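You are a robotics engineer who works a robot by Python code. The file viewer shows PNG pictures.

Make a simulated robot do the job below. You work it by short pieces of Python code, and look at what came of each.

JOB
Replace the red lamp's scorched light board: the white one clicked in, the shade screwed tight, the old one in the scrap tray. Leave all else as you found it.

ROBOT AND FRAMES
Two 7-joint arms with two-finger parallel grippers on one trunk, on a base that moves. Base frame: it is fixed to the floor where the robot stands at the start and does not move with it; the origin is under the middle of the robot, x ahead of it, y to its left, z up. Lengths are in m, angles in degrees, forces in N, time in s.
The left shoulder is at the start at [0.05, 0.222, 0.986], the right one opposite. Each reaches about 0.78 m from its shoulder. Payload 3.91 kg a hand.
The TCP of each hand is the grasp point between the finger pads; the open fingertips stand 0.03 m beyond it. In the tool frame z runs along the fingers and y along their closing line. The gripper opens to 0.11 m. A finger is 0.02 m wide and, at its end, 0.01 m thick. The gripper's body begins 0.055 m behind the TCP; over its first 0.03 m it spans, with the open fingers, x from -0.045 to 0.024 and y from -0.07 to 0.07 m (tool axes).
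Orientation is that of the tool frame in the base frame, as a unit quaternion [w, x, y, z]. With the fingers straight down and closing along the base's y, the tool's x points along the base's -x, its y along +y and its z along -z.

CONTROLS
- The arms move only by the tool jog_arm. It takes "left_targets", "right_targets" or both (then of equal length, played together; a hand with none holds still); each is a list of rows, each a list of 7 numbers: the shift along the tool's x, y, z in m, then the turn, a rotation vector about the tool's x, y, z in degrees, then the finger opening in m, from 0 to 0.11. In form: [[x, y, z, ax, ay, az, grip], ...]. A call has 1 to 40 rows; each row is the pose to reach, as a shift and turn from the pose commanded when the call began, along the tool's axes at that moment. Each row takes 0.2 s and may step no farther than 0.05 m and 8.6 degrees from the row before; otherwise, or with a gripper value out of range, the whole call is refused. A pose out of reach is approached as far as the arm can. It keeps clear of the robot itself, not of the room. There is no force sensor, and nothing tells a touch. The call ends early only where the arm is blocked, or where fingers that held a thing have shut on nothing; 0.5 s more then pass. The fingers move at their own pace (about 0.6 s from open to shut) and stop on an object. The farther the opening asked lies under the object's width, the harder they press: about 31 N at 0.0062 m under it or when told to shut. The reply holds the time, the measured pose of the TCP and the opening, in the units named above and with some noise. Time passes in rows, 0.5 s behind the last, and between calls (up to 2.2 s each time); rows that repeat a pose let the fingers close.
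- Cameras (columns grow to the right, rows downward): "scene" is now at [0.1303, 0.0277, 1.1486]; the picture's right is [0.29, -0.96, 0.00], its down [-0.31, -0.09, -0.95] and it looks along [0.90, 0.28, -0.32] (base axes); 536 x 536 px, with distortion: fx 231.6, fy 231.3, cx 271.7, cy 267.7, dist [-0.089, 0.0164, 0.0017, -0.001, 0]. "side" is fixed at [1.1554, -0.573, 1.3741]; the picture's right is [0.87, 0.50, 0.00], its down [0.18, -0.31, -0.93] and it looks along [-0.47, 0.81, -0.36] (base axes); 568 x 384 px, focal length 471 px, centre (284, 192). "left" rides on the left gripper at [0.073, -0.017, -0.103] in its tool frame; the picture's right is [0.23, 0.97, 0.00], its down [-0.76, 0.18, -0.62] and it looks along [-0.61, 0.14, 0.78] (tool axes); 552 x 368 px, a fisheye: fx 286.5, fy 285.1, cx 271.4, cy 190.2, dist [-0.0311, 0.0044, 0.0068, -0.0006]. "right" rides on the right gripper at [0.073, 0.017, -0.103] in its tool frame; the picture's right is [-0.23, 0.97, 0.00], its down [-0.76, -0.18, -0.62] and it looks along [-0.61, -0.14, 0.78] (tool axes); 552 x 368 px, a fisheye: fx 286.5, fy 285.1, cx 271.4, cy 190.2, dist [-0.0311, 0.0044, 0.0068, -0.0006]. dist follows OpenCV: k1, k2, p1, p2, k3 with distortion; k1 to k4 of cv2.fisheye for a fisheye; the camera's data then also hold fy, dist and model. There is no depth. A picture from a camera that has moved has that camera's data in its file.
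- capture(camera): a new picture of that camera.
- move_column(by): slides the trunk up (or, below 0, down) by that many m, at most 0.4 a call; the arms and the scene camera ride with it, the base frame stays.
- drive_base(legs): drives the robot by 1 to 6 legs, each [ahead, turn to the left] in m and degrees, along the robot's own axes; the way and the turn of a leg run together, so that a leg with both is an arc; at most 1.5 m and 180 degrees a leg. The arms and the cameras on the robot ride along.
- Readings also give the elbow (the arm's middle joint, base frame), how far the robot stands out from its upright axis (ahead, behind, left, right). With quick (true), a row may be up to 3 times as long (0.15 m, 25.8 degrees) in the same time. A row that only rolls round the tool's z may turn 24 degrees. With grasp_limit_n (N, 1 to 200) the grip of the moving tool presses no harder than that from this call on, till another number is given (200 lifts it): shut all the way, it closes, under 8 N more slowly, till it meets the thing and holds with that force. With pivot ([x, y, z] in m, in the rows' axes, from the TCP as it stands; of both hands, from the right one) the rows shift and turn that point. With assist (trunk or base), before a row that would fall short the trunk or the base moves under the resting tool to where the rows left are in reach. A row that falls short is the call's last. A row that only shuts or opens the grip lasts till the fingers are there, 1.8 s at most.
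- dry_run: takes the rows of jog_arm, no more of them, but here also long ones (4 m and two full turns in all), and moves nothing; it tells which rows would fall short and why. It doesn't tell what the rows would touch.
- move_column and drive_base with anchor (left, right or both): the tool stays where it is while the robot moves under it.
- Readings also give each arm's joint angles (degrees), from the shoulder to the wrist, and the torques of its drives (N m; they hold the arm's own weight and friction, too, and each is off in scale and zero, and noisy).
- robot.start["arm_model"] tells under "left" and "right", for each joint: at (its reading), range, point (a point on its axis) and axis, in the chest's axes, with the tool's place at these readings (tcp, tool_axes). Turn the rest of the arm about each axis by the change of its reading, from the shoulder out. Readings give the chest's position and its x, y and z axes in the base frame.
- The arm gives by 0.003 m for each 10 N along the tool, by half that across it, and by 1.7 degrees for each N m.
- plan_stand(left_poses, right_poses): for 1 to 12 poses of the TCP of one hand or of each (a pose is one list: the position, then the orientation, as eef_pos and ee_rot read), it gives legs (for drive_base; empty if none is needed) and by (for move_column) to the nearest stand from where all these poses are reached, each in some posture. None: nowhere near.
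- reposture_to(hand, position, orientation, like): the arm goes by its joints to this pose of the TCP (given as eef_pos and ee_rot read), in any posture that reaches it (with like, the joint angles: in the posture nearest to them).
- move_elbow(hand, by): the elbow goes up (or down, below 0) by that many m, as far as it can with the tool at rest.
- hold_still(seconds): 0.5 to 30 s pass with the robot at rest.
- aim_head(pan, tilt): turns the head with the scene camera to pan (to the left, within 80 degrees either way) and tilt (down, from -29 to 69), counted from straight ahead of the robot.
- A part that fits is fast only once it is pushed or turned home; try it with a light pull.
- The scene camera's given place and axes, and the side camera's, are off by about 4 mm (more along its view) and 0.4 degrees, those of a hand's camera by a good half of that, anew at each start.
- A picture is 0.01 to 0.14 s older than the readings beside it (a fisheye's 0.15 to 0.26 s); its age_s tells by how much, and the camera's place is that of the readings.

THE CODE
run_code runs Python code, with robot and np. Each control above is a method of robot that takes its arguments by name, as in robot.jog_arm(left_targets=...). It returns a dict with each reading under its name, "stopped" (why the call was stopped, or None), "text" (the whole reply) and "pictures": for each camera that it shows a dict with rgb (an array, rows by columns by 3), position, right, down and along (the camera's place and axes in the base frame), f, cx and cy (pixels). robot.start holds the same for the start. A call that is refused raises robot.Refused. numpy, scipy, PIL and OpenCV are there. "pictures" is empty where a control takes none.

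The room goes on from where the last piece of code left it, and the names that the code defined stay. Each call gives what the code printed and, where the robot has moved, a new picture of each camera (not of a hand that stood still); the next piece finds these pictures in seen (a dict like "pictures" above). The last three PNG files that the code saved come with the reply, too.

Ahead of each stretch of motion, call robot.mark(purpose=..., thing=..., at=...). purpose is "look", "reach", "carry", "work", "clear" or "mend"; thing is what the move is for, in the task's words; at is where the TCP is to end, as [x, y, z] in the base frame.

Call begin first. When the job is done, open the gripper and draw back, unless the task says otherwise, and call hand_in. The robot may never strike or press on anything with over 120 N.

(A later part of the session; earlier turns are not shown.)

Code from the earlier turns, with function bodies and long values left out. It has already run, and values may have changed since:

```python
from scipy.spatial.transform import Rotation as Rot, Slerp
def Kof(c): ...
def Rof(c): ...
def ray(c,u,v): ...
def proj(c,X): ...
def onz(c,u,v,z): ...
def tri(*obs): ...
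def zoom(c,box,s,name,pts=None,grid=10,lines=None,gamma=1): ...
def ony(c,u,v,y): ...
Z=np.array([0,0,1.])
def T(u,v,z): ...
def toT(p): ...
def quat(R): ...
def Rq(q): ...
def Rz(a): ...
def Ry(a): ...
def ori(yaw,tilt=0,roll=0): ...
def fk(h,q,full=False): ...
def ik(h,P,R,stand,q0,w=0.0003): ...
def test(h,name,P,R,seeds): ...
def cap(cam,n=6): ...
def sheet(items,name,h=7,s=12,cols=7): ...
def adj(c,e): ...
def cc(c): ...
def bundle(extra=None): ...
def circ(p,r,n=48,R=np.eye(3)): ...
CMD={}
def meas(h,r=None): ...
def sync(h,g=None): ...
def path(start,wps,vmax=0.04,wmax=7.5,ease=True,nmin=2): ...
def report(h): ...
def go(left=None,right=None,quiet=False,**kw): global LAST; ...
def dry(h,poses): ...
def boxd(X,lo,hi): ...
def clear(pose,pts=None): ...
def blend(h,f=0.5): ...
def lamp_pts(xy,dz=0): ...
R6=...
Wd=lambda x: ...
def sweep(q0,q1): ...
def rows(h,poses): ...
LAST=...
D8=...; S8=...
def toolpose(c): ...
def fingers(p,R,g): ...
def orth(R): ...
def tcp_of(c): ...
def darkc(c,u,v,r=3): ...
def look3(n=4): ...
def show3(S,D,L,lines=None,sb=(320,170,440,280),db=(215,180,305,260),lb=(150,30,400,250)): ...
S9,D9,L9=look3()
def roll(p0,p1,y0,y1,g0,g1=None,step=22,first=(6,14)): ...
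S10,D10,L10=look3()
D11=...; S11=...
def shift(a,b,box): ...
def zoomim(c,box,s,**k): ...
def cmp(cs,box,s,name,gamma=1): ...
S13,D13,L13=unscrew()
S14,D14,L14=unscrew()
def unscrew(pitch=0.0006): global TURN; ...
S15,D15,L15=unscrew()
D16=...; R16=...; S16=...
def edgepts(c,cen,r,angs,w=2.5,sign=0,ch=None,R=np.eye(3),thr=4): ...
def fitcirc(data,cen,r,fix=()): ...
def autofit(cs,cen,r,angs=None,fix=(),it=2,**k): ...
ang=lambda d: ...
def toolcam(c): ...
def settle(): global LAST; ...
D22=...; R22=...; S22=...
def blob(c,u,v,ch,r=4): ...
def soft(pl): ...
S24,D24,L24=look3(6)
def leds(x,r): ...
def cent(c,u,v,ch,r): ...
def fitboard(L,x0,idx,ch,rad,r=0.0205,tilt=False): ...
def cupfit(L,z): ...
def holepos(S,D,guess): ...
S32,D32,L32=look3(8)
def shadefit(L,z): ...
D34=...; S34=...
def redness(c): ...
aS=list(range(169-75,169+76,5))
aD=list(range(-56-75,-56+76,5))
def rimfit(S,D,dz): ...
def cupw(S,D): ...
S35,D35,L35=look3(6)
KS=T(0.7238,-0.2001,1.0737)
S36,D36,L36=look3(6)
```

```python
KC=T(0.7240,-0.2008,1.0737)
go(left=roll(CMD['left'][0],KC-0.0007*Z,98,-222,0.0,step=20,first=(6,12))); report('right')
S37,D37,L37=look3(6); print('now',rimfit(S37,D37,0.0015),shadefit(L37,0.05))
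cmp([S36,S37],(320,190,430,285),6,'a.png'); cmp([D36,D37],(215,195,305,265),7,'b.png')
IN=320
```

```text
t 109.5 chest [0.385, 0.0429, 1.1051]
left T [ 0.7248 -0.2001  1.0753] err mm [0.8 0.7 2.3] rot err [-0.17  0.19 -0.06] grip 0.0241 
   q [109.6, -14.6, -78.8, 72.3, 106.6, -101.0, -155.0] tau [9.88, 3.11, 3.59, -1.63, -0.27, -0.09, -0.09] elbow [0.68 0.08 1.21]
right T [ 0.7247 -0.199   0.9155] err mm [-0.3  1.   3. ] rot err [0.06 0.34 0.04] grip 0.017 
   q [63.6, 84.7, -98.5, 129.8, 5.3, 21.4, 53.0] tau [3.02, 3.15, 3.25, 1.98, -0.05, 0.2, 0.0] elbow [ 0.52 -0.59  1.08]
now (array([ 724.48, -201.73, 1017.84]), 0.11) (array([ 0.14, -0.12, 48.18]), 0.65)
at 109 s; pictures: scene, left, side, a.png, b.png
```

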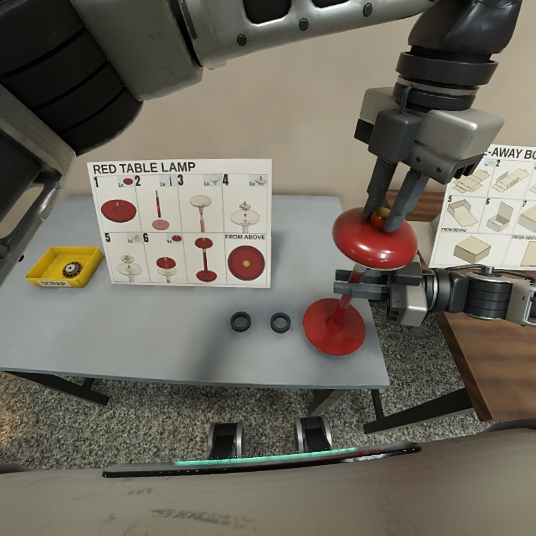

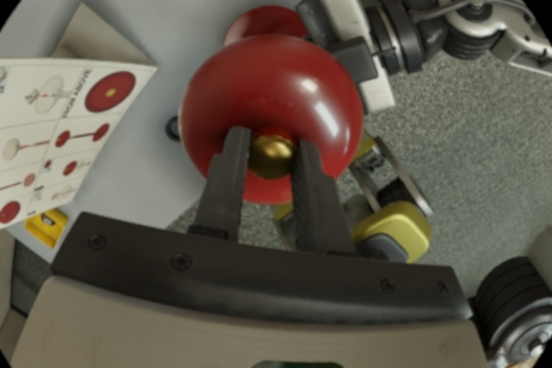

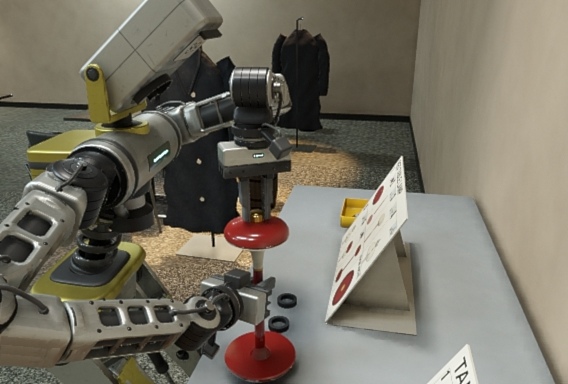

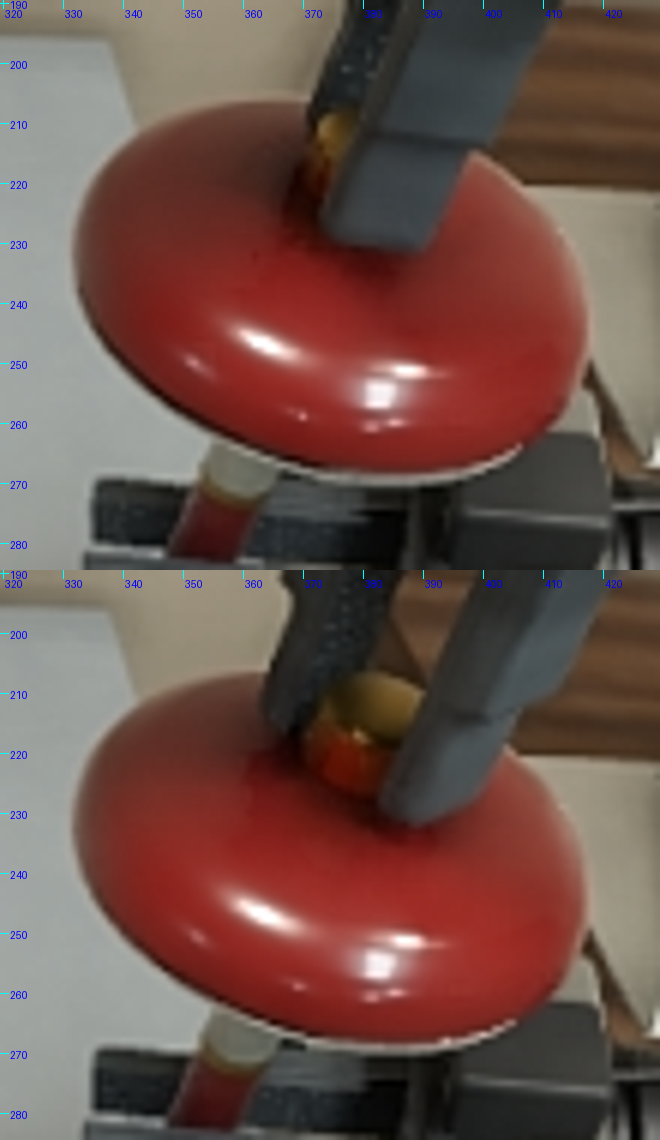

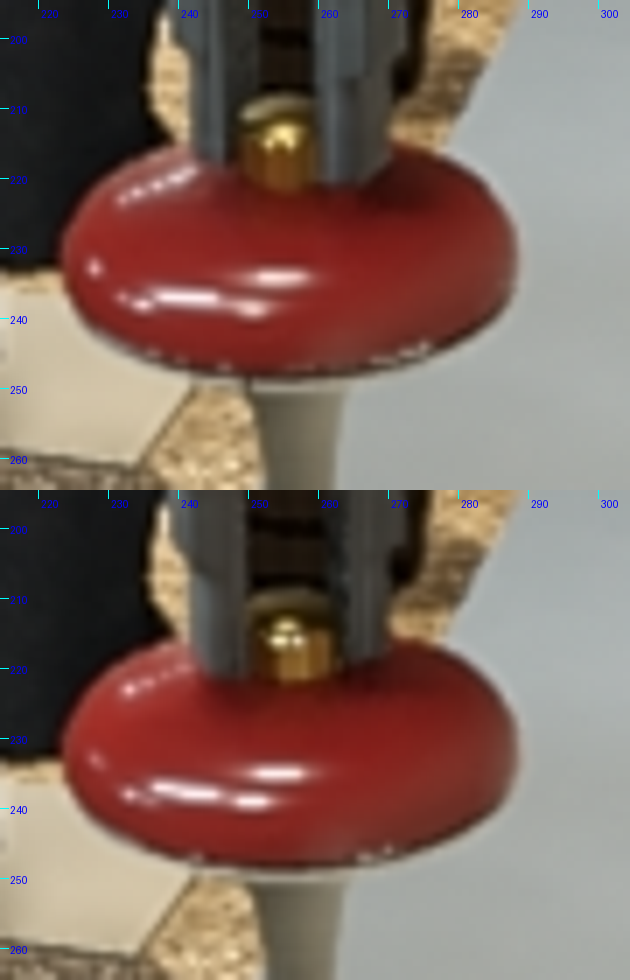

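```python
def rewind(rise,y0=-222,y1=98):
    p=KC+Z*(rise-0.0005)
    go(left=[(p,ori(y0),0.036)]+roll(p,p,y0,y1,0.036,step=23.5,first=(10,))+[(p,ori(y1),0.0)],quiet=True)
    print('grip',LAST['left_gripper_width'],LAST['left_joint torques']); return p
p=rewind(0.0014)
if not LAST['stopped']:
    go(left=roll(p,p-0.0015*Z,98,-222,0.0,step=22,first=(8,16))); report('right'); IN+=320
    S38,D38,L38=look3(6); print(IN,rimfit(S38,D38,0.0007),shadefit(L38,0.05))
    cmp([S8,S38],(320,190,430,285),6,'a.png'); cmp([D8,D38],(215,195,305,265),7,'b.png')
```

```text
grip 0.0239 [10.75, 5.85, 3.04, -5.23, 0.08, -0.08, -0.11]
t 117.4 chest [0.385, 0.0428, 1.1057]
left T [ 0.7248 -0.2002  1.0754] err mm [0.8 0.6 2.3] rot err [-0.21  0.08  0.45] grip 0.0239 
   q [109.1, -14.8, -78.6, 72.1, 106.0, -101.3, -155.4] tau [9.66, 2.07, 3.37, -1.75, -0.2, -0.35, -0.1] elbow [0.68 0.08 1.2 ]
right T [ 0.7242 -0.1994  0.9154] err mm [-0.8  0.6  2.9] rot err [-0.16  0.35 -0.1 ] grip 0.017 
   q [63.5, 84.6, -98.6, 129.8, 5.4, 21.3, 52.8] tau [3.93, 3.48, 2.88, 1.89, -0.22, 0.06, 0.14] elbow [ 0.52 -0.59  1.08]
640 (array([ 724.08, -201.49, 1017.14]), 0.2) (array([-1.19, -0.12, 48.49]), 0.8)
at 117 s; pictures: scene, side, a.png, b.png
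```

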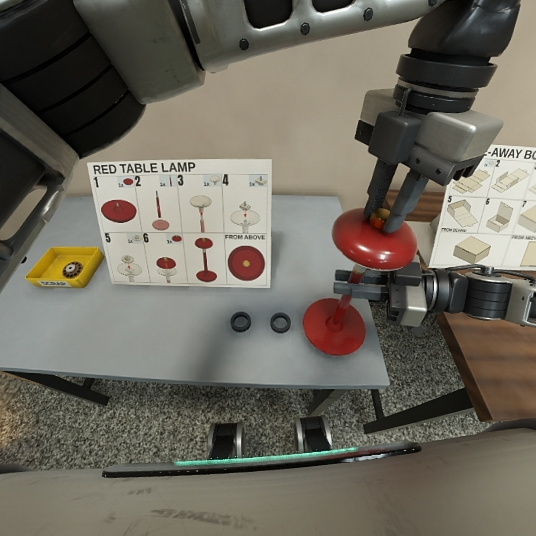

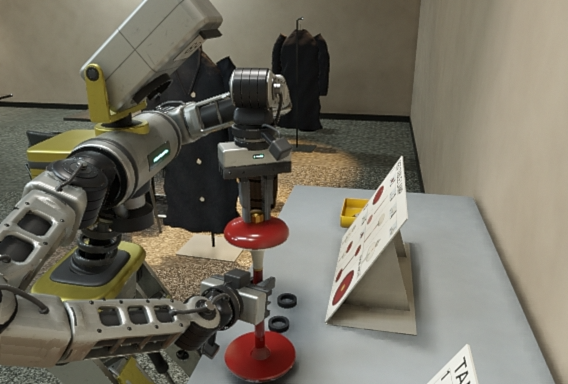

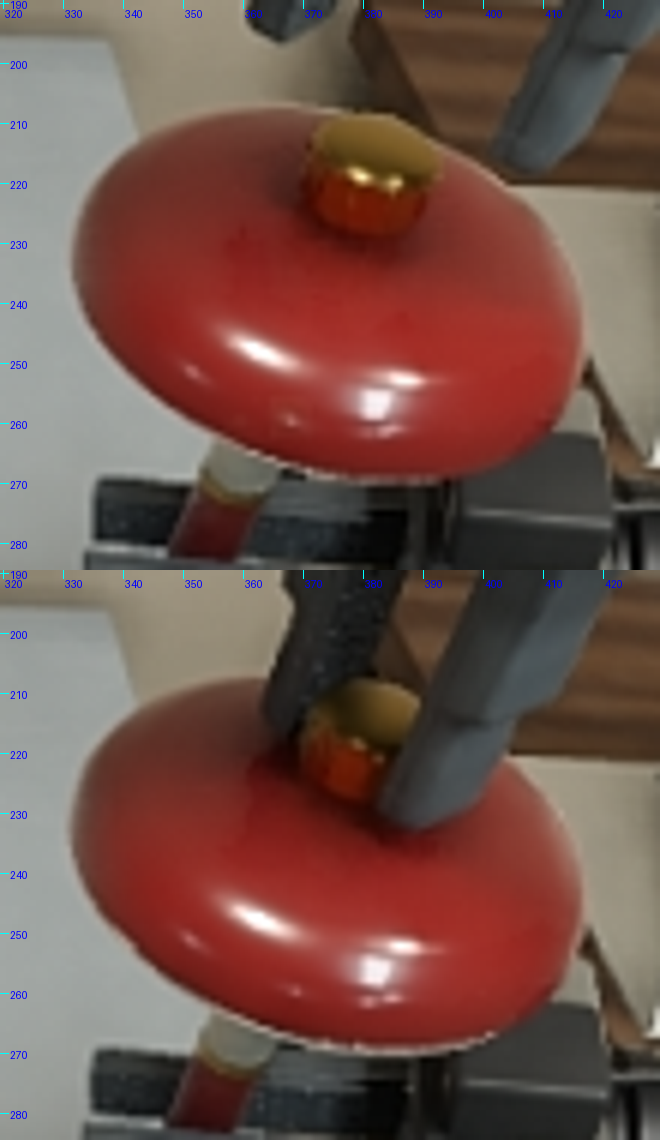

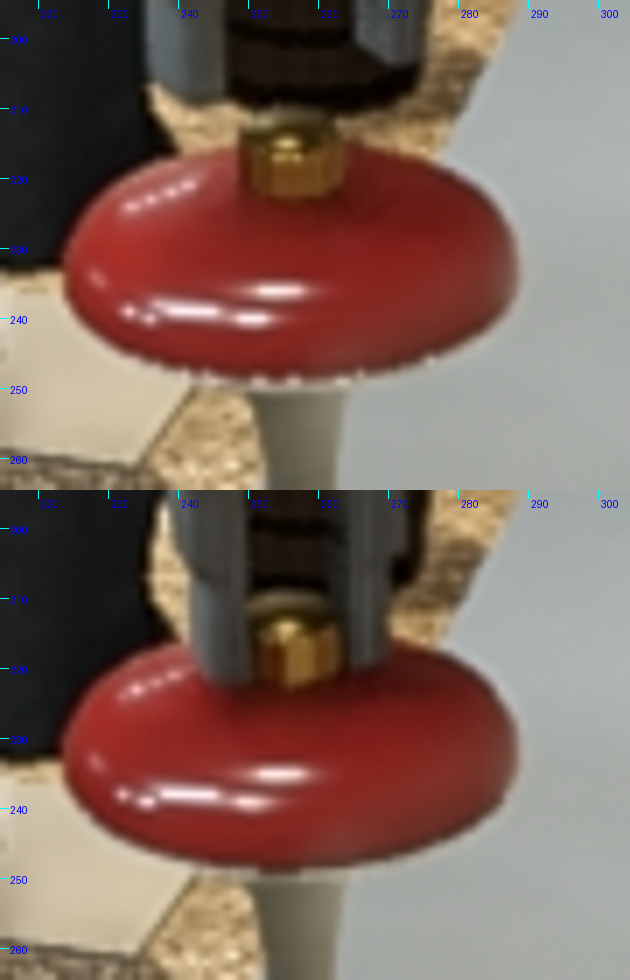

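```python
def rewind(rise,y0=-222,y1=98):
    p=KC+Z*(rise-0.0005); p2=p+T(-0.0002,0.001,0)
    go(left=[(p,ori(y0),0.036)]+roll(p,p2,y0,y1,0.036,step=23.5,first=(10,))+[(p2,ori(y1),0.0)],quiet=True)
    print('grip',LAST['left_gripper_width'],LAST['left_joint torques']); return p,p2
p,p2=rewind(0.0006)
if not LAST['stopped']:
    YAW=-132
    go(left=roll(p2,p-0.001*Z,98,YAW,0.0,step=22,first=(8,16))); report('right'); IN+=230
    S39,D39,L39=look3(6); print(IN,rimfit(S39,D39,0.0002),shadefit(L39,0.05))
    cmp([S8,S39],(320,190,430,285),6,'a.png'); cmp([D8,D39],(215,195,305,265),7,'b.png')
```

```text
grip 0.0238 [9.94, 5.6, 3.27, -5.22, 0.12, -0.14, -0.07]
t 124.7 chest [0.3844, 0.0421, 1.1059]
left T [ 0.723  -0.2004  1.0726] err mm [-1.   0.4 -0.2] rot err [-0.06 -0.15  0.2 ] grip 0.0238 
   q [110.2, -14.5, -79.9, 72.6, 107.6, -99.9, -65.2] tau [11.06, 3.45, 3.69, -2.88, -0.67, -0.28, -0.05] elbow [0.68 0.08 1.21]
right T [ 0.7245 -0.1993  0.9155] err mm [-0.5  0.7  3. ] rot err [-0.06  0.35  0.03] grip 0.017 
   q [63.6, 84.6, -98.6, 129.7, 5.3, 21.4, 52.9] tau [3.87, 4.07, 2.78, 1.81, -0.35, 0.24, 0.03] elbow [ 0.52 -0.58  1.08]
870 (array([ 724.48, -201.38, 1016.95]), 0.2) (array([ 0.85, -0.4 , 48.38]), 0.89)
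at 125 s; pictures: scene, left, side, a.png, b.png
```

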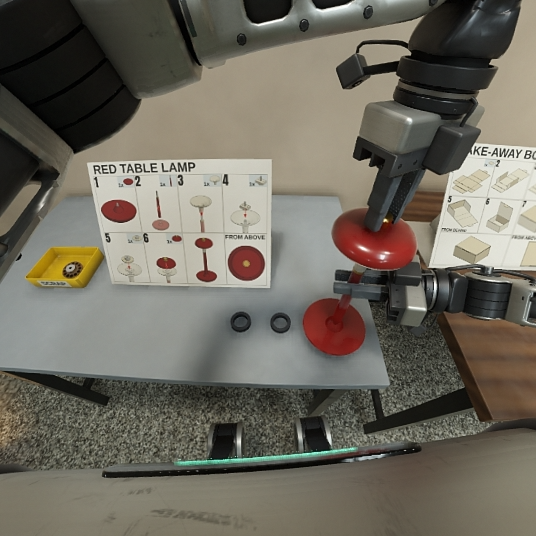

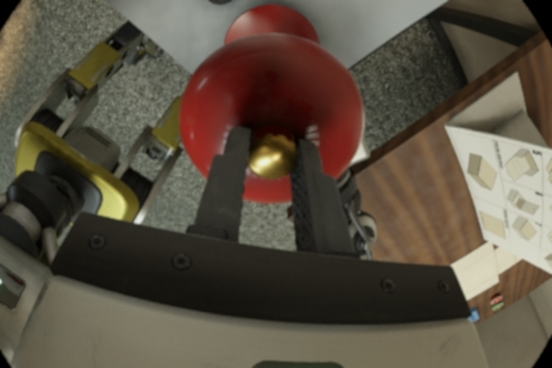

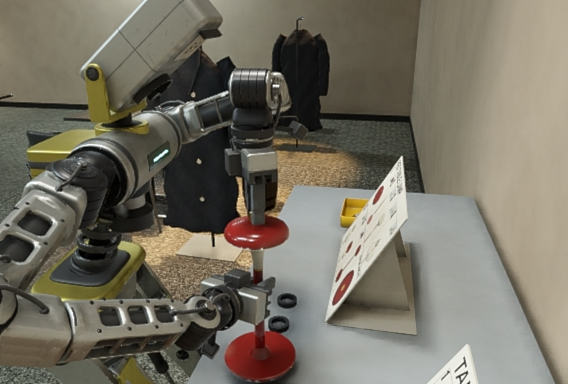

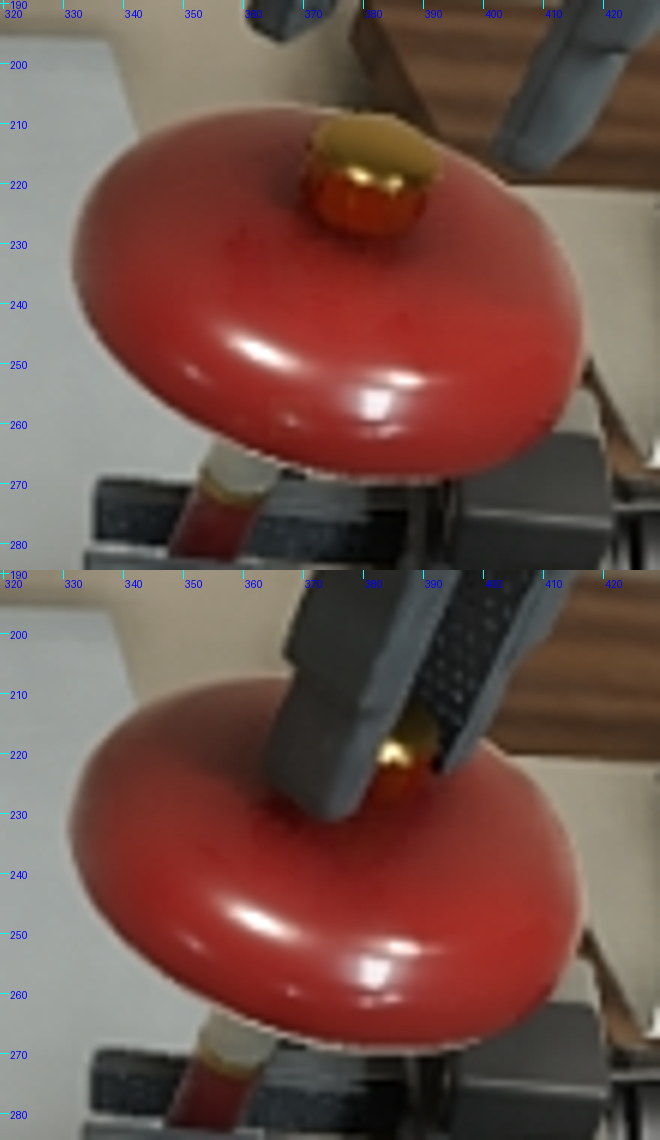

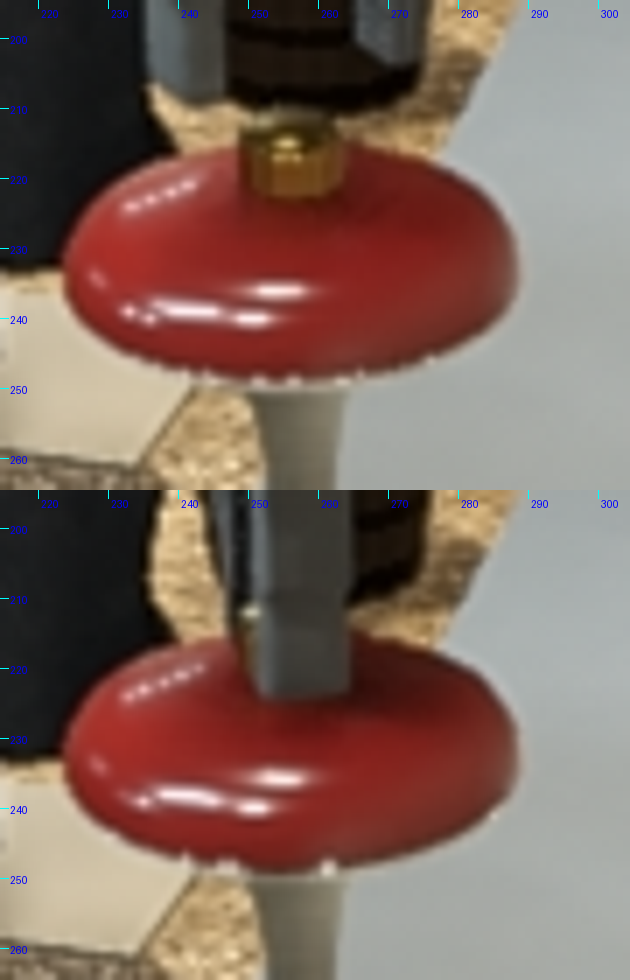

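```python
def creep(stepdeg=30,end=-222,lim=0.25):
    global YAW,IN
    while YAW>end:
        y1=max(end,YAW-stepdeg); P=CMD['left'][0]
        go(left=roll(P,P,YAW,y1,0.0,step=10,first=(10,)),quiet=True); IN+=YAW-y1; YAW=y1
        t7=LAST['left_joint torques'][6]; e=Rot.from_matrix(CMD['left'][1].T@meas('left')[1]).as_rotvec(degrees=True)
        print(IN,YAW,'tau7',t7,'roll err',e[2].round(2),'grip',LAST['left_gripper_width'],LAST['right_gripper_width'],LAST['right_joint torques'])
        if abs(t7)>lim or LAST['stopped']: return True
    return False
print(creep())
S40,D40,L40=look3(6); print(IN,rimfit(S40,D40,0.0002),shadefit(L40,0.05))
cmp([S9,S40],(320,190,430,285),6,'a.png'); cmp([D9,D40],(215,195,305,265),7,'b.png')
```

```text
900 -162 tau7 -0.07 roll err -0.17 grip 0.0238 0.017 [3.02, 3.86, 3.04, 2.35, -0.15, 0.16, -0.08]
930 -192 tau7 0.02 roll err 0.17 grip 0.0238 0.017 [4.07, 3.31, 3.12, 2.47, -0.33, 0.09, 0.05]
960 -222 tau7 -0.08 roll err 0.31 grip 0.0238 0.017 [3.87, 3.51, 2.95, 2.41, -0.28, 0.03, 0.14]
False
960 (array([ 724.25, -202.56, 1016.91]), 0.21) (array([ 1.01, -0.16, 47.77]), 0.63)
at 128 s; pictures: scene, left, side, a.png, b.png
```

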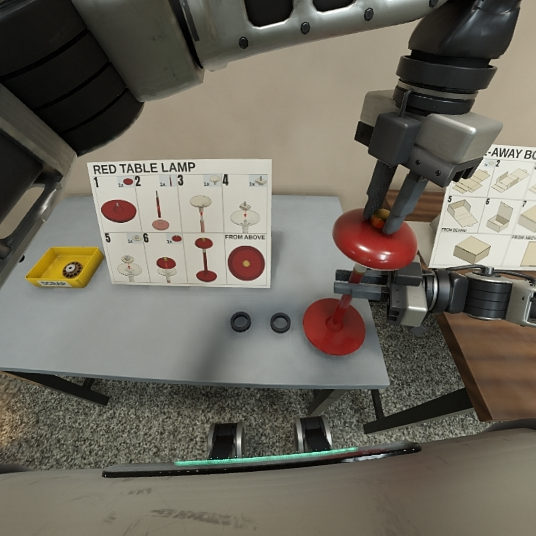

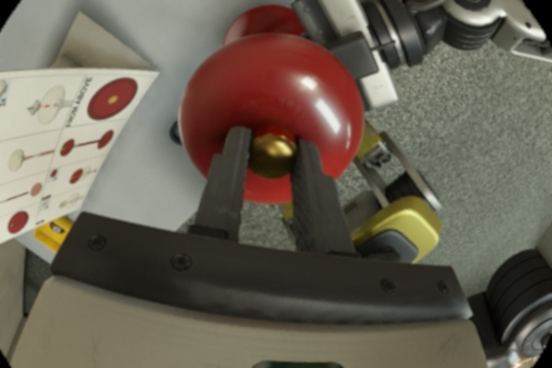

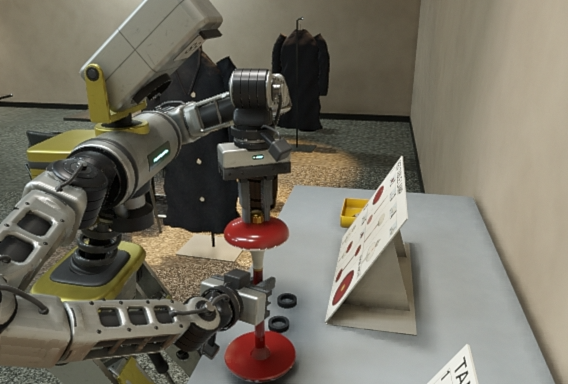

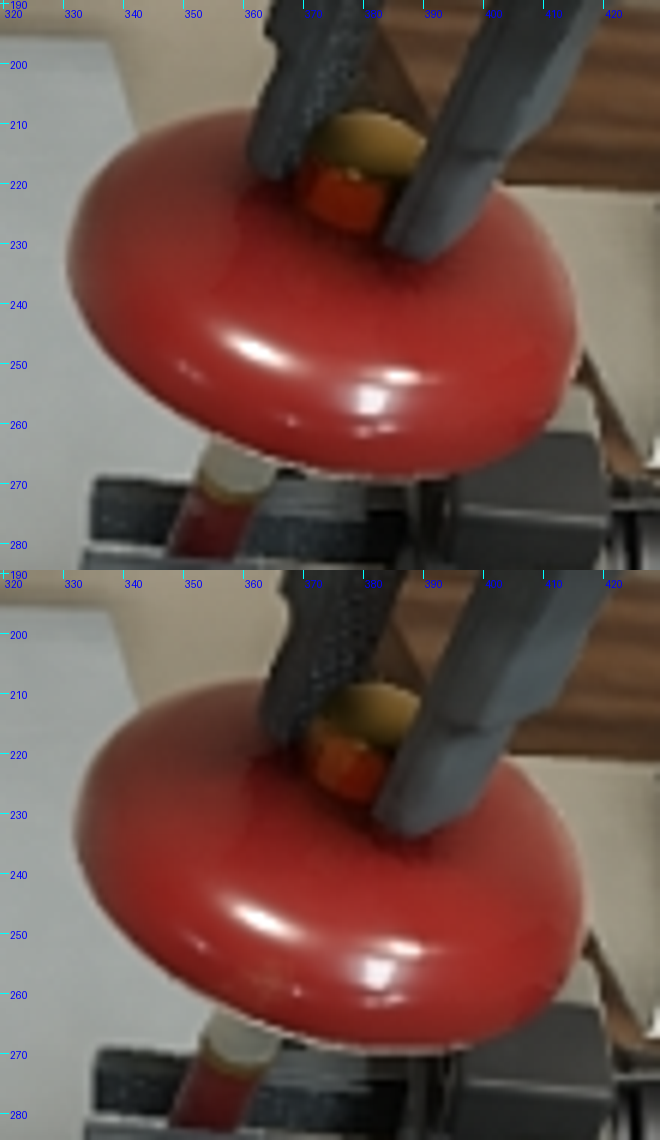

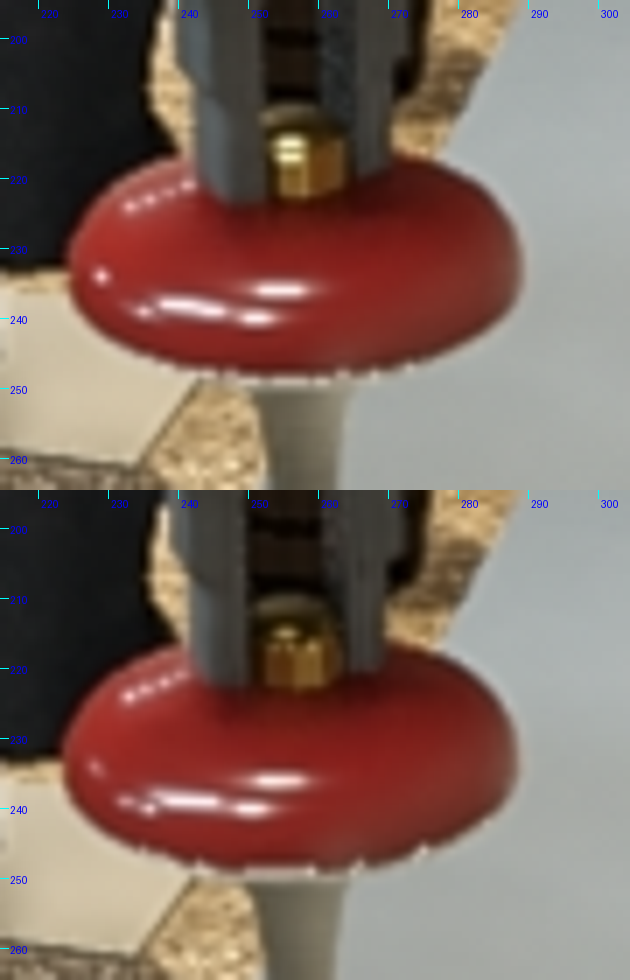

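```python
p=KC-0.0004*Z; p2=p+T(0,0.0002,0)
go(left=[(p,ori(-222),0.036)]+roll(p,p2,-222,20,0.036,step=23.5,first=(10,))+[(p2,ori(20),0.0)],quiet=True)
print(LAST['left_gripper_width'],shadefit(cap('left',2),0.05))
YAW=-40
go(left=roll(p2,p-0.0007*Z,20,YAW,0.0,step=14,first=(8,))); IN+=60
tight=abs(LAST['left_joint torques'][6])>0.25
if not tight: tight=creep(30,-160)
print(tight)
S41,D41,L41=look3(6); print(IN,rimfit(S41,D41,0.0002),shadefit(L41,0.05))
cmp([S9,S41],(320,190,430,285),6,'a.png'); cmp([D9,D41],(215,195,305,265),7,'b.png')
```

```text
0.0239 (array([-0.7 , -0.76, 48.11]), 0.77)
t 133.0 chest [0.3843, 0.0427, 1.1063]
left T [ 0.7246 -0.2011  1.0724] err mm [ 0.6 -0.3 -0.2] rot err [-0.15 -0.07  0.24] grip 0.0239 
   q [122.9, -13.9, -94.1, 72.5, 123.9, -88.7, 21.1] tau [10.95, 4.08, 3.25, -3.05, 0.15, -0.04, 0.07] elbow [0.65 0.08 1.26]
1050 -70 tau7 0.08 roll err 0.21 grip 0.0239 0.017 [3.57, 3.58, 3.23, 1.98, -0.09, 0.06, 0.06]
1080 -100 tau7 -0.23 roll err -0.18 grip 0.0239 0.017 [3.9, 3.63, 3.59, 1.55, 0.01, 0.08, 0.05]
1110 -130 tau7 -0.56 roll err -0.41 grip 0.0238 0.017 [3.72, 3.28, 3.49, 1.99, -0.02, 0.06, 0.0]
True
1110 (array([ 723.8 , -201.96, 1016.59]), 0.2) (array([-1.44, -0.25, 48.11]), 0.63)
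at 136 s; pictures: scene, left, side, a.png, b.png
```

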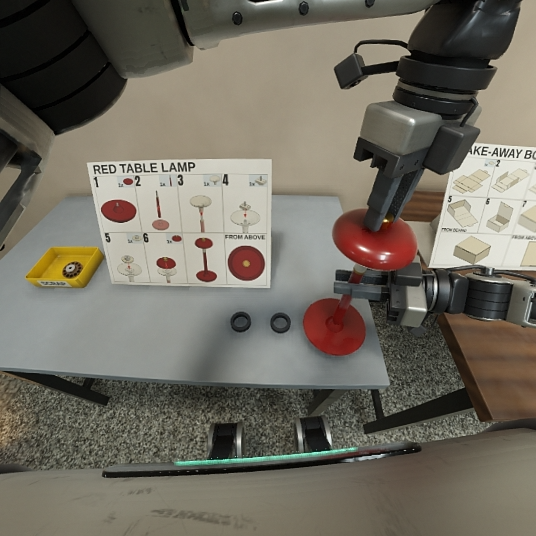

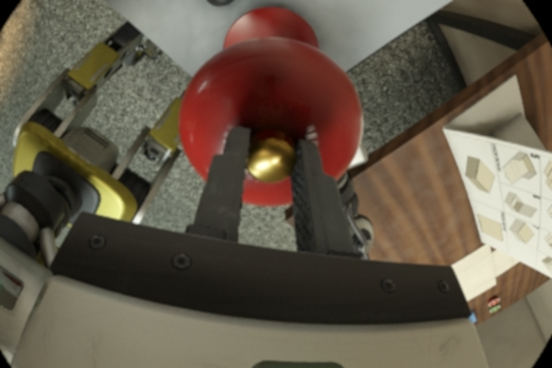

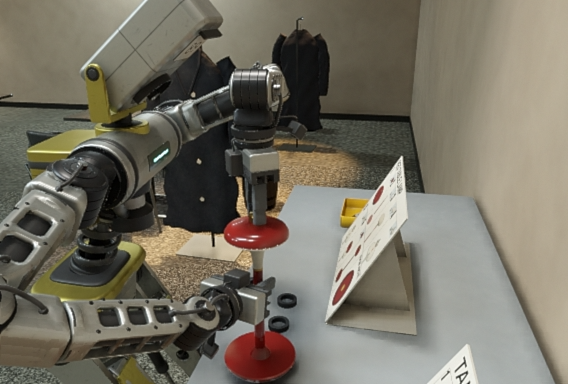

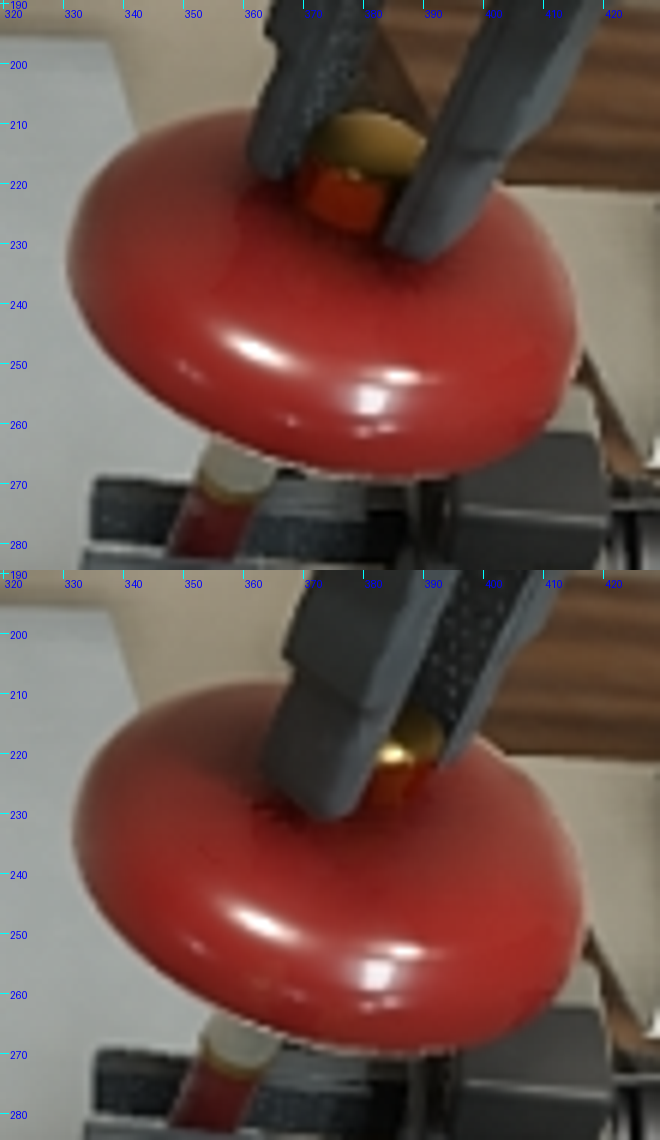

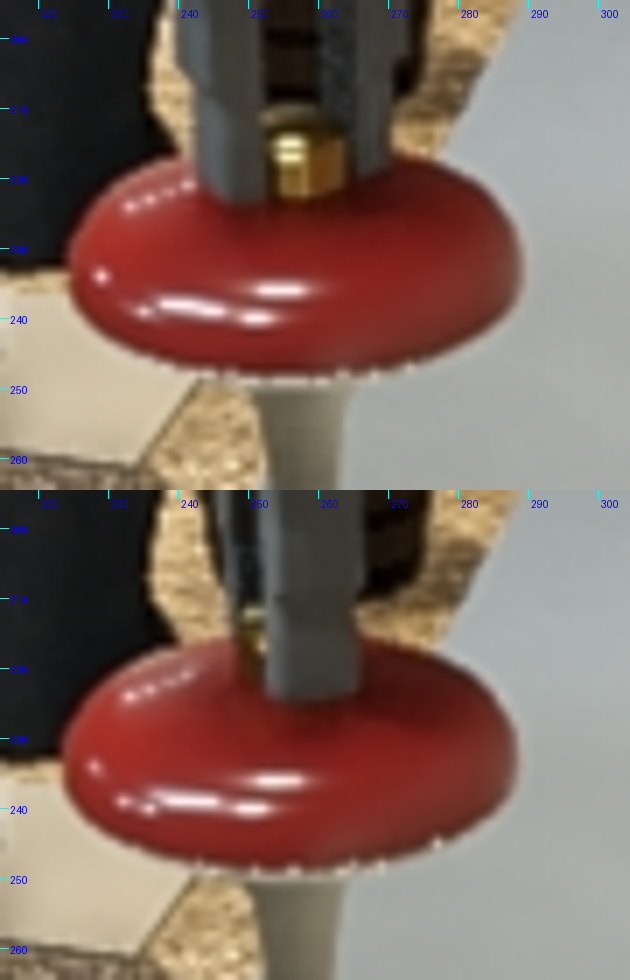

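```python
R41=cap('right',10)
cmp([R6,R16,R22,R41],(195,0,300,235),4,'a.png',gamma=0.6)
cmp([S39,S40,S41],(300,292,372,360),8,'b.png',gamma=0.7)
cmp([D39,D40,D41],(220,315,300,384),7,'c.png',gamma=0.7)
```

```text
at 136 s; pictures: a.png, b.png, c.png
```

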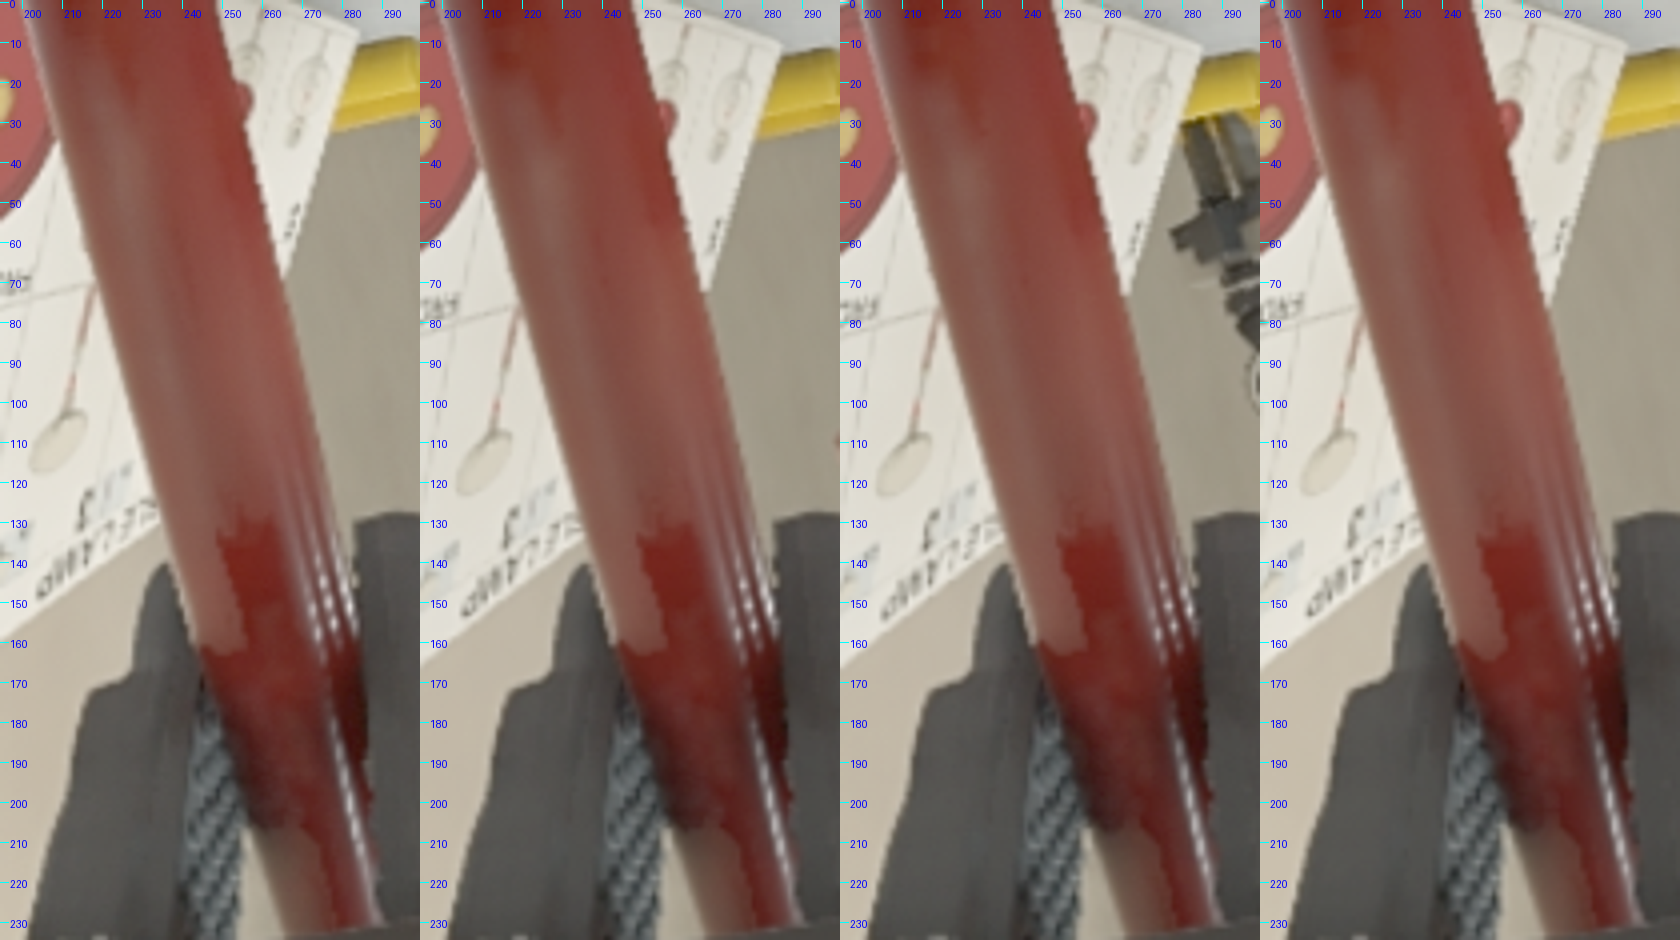

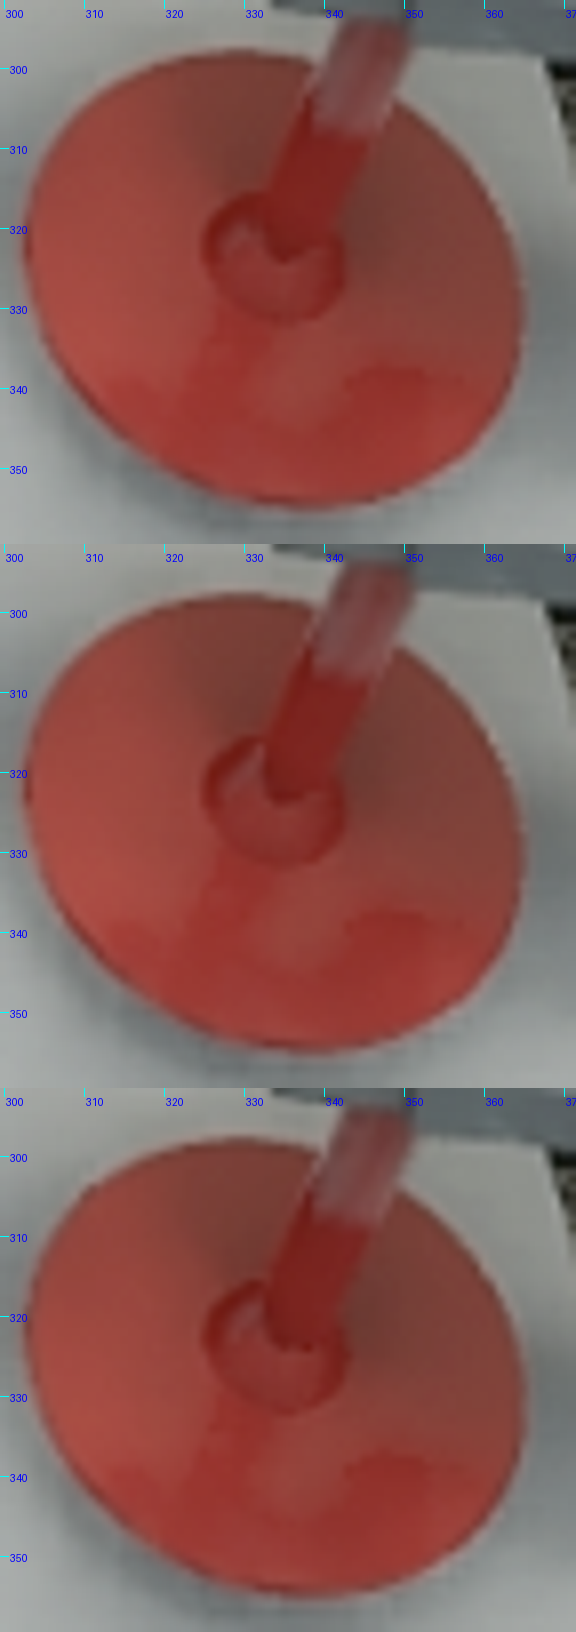

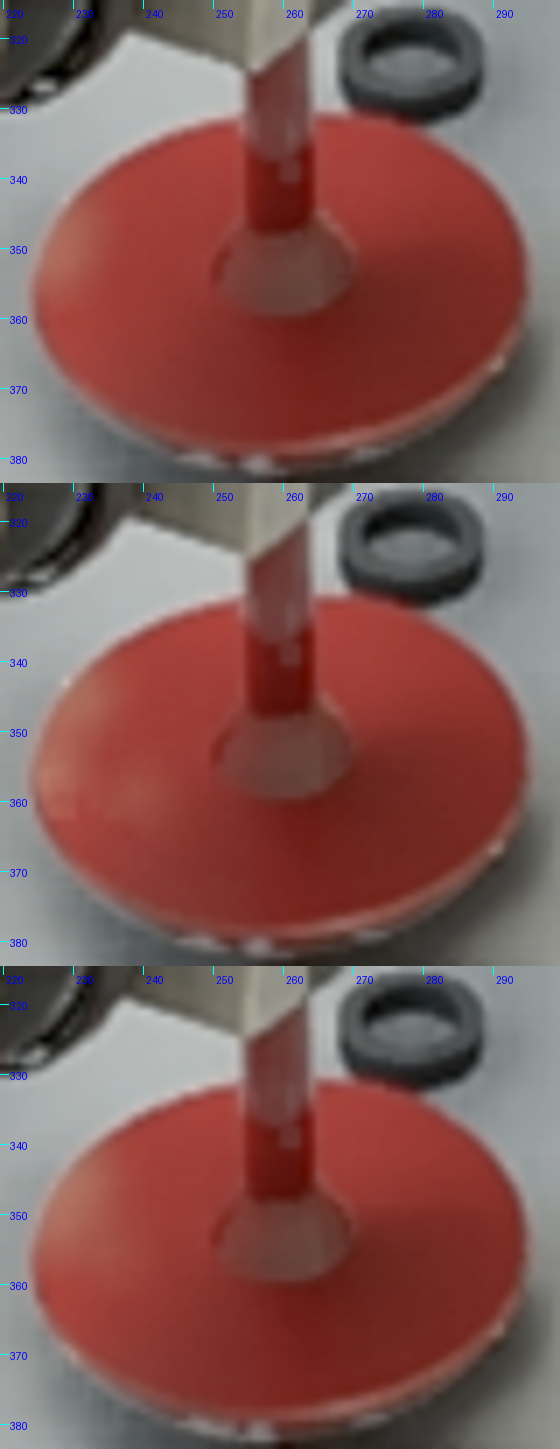

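```python
L41=cap('left',10)
creep(10,-140,lim=5)
S42,D42,L42=look3(10); R42=cap('right',10); print(rimfit(S42,D42,0.0002),shadefit(L42,0.05))
cmp([L41,L42],(225,80,320,195),7,'a.png',gamma=0.5)
cmp([R41,R42],(235,110,300,235),7,'b.png',gamma=0.6)
cmp([D41,D42],(220,235,295,256),14,'c.png')
```

```text
1120 -140 tau7 -0.39 roll err -0.39 grip 0.0238 0.017 [4.09, 3.8, 3.45, 1.8, -0.08, 0.31, 0.0]
(array([ 723.58, -201.71, 1016.7 ]), 0.2) (array([-1.25, -0.34, 47.74]), 0.96)
at 137 s; pictures: scene, left, side, a.png, b.png, c.png
```

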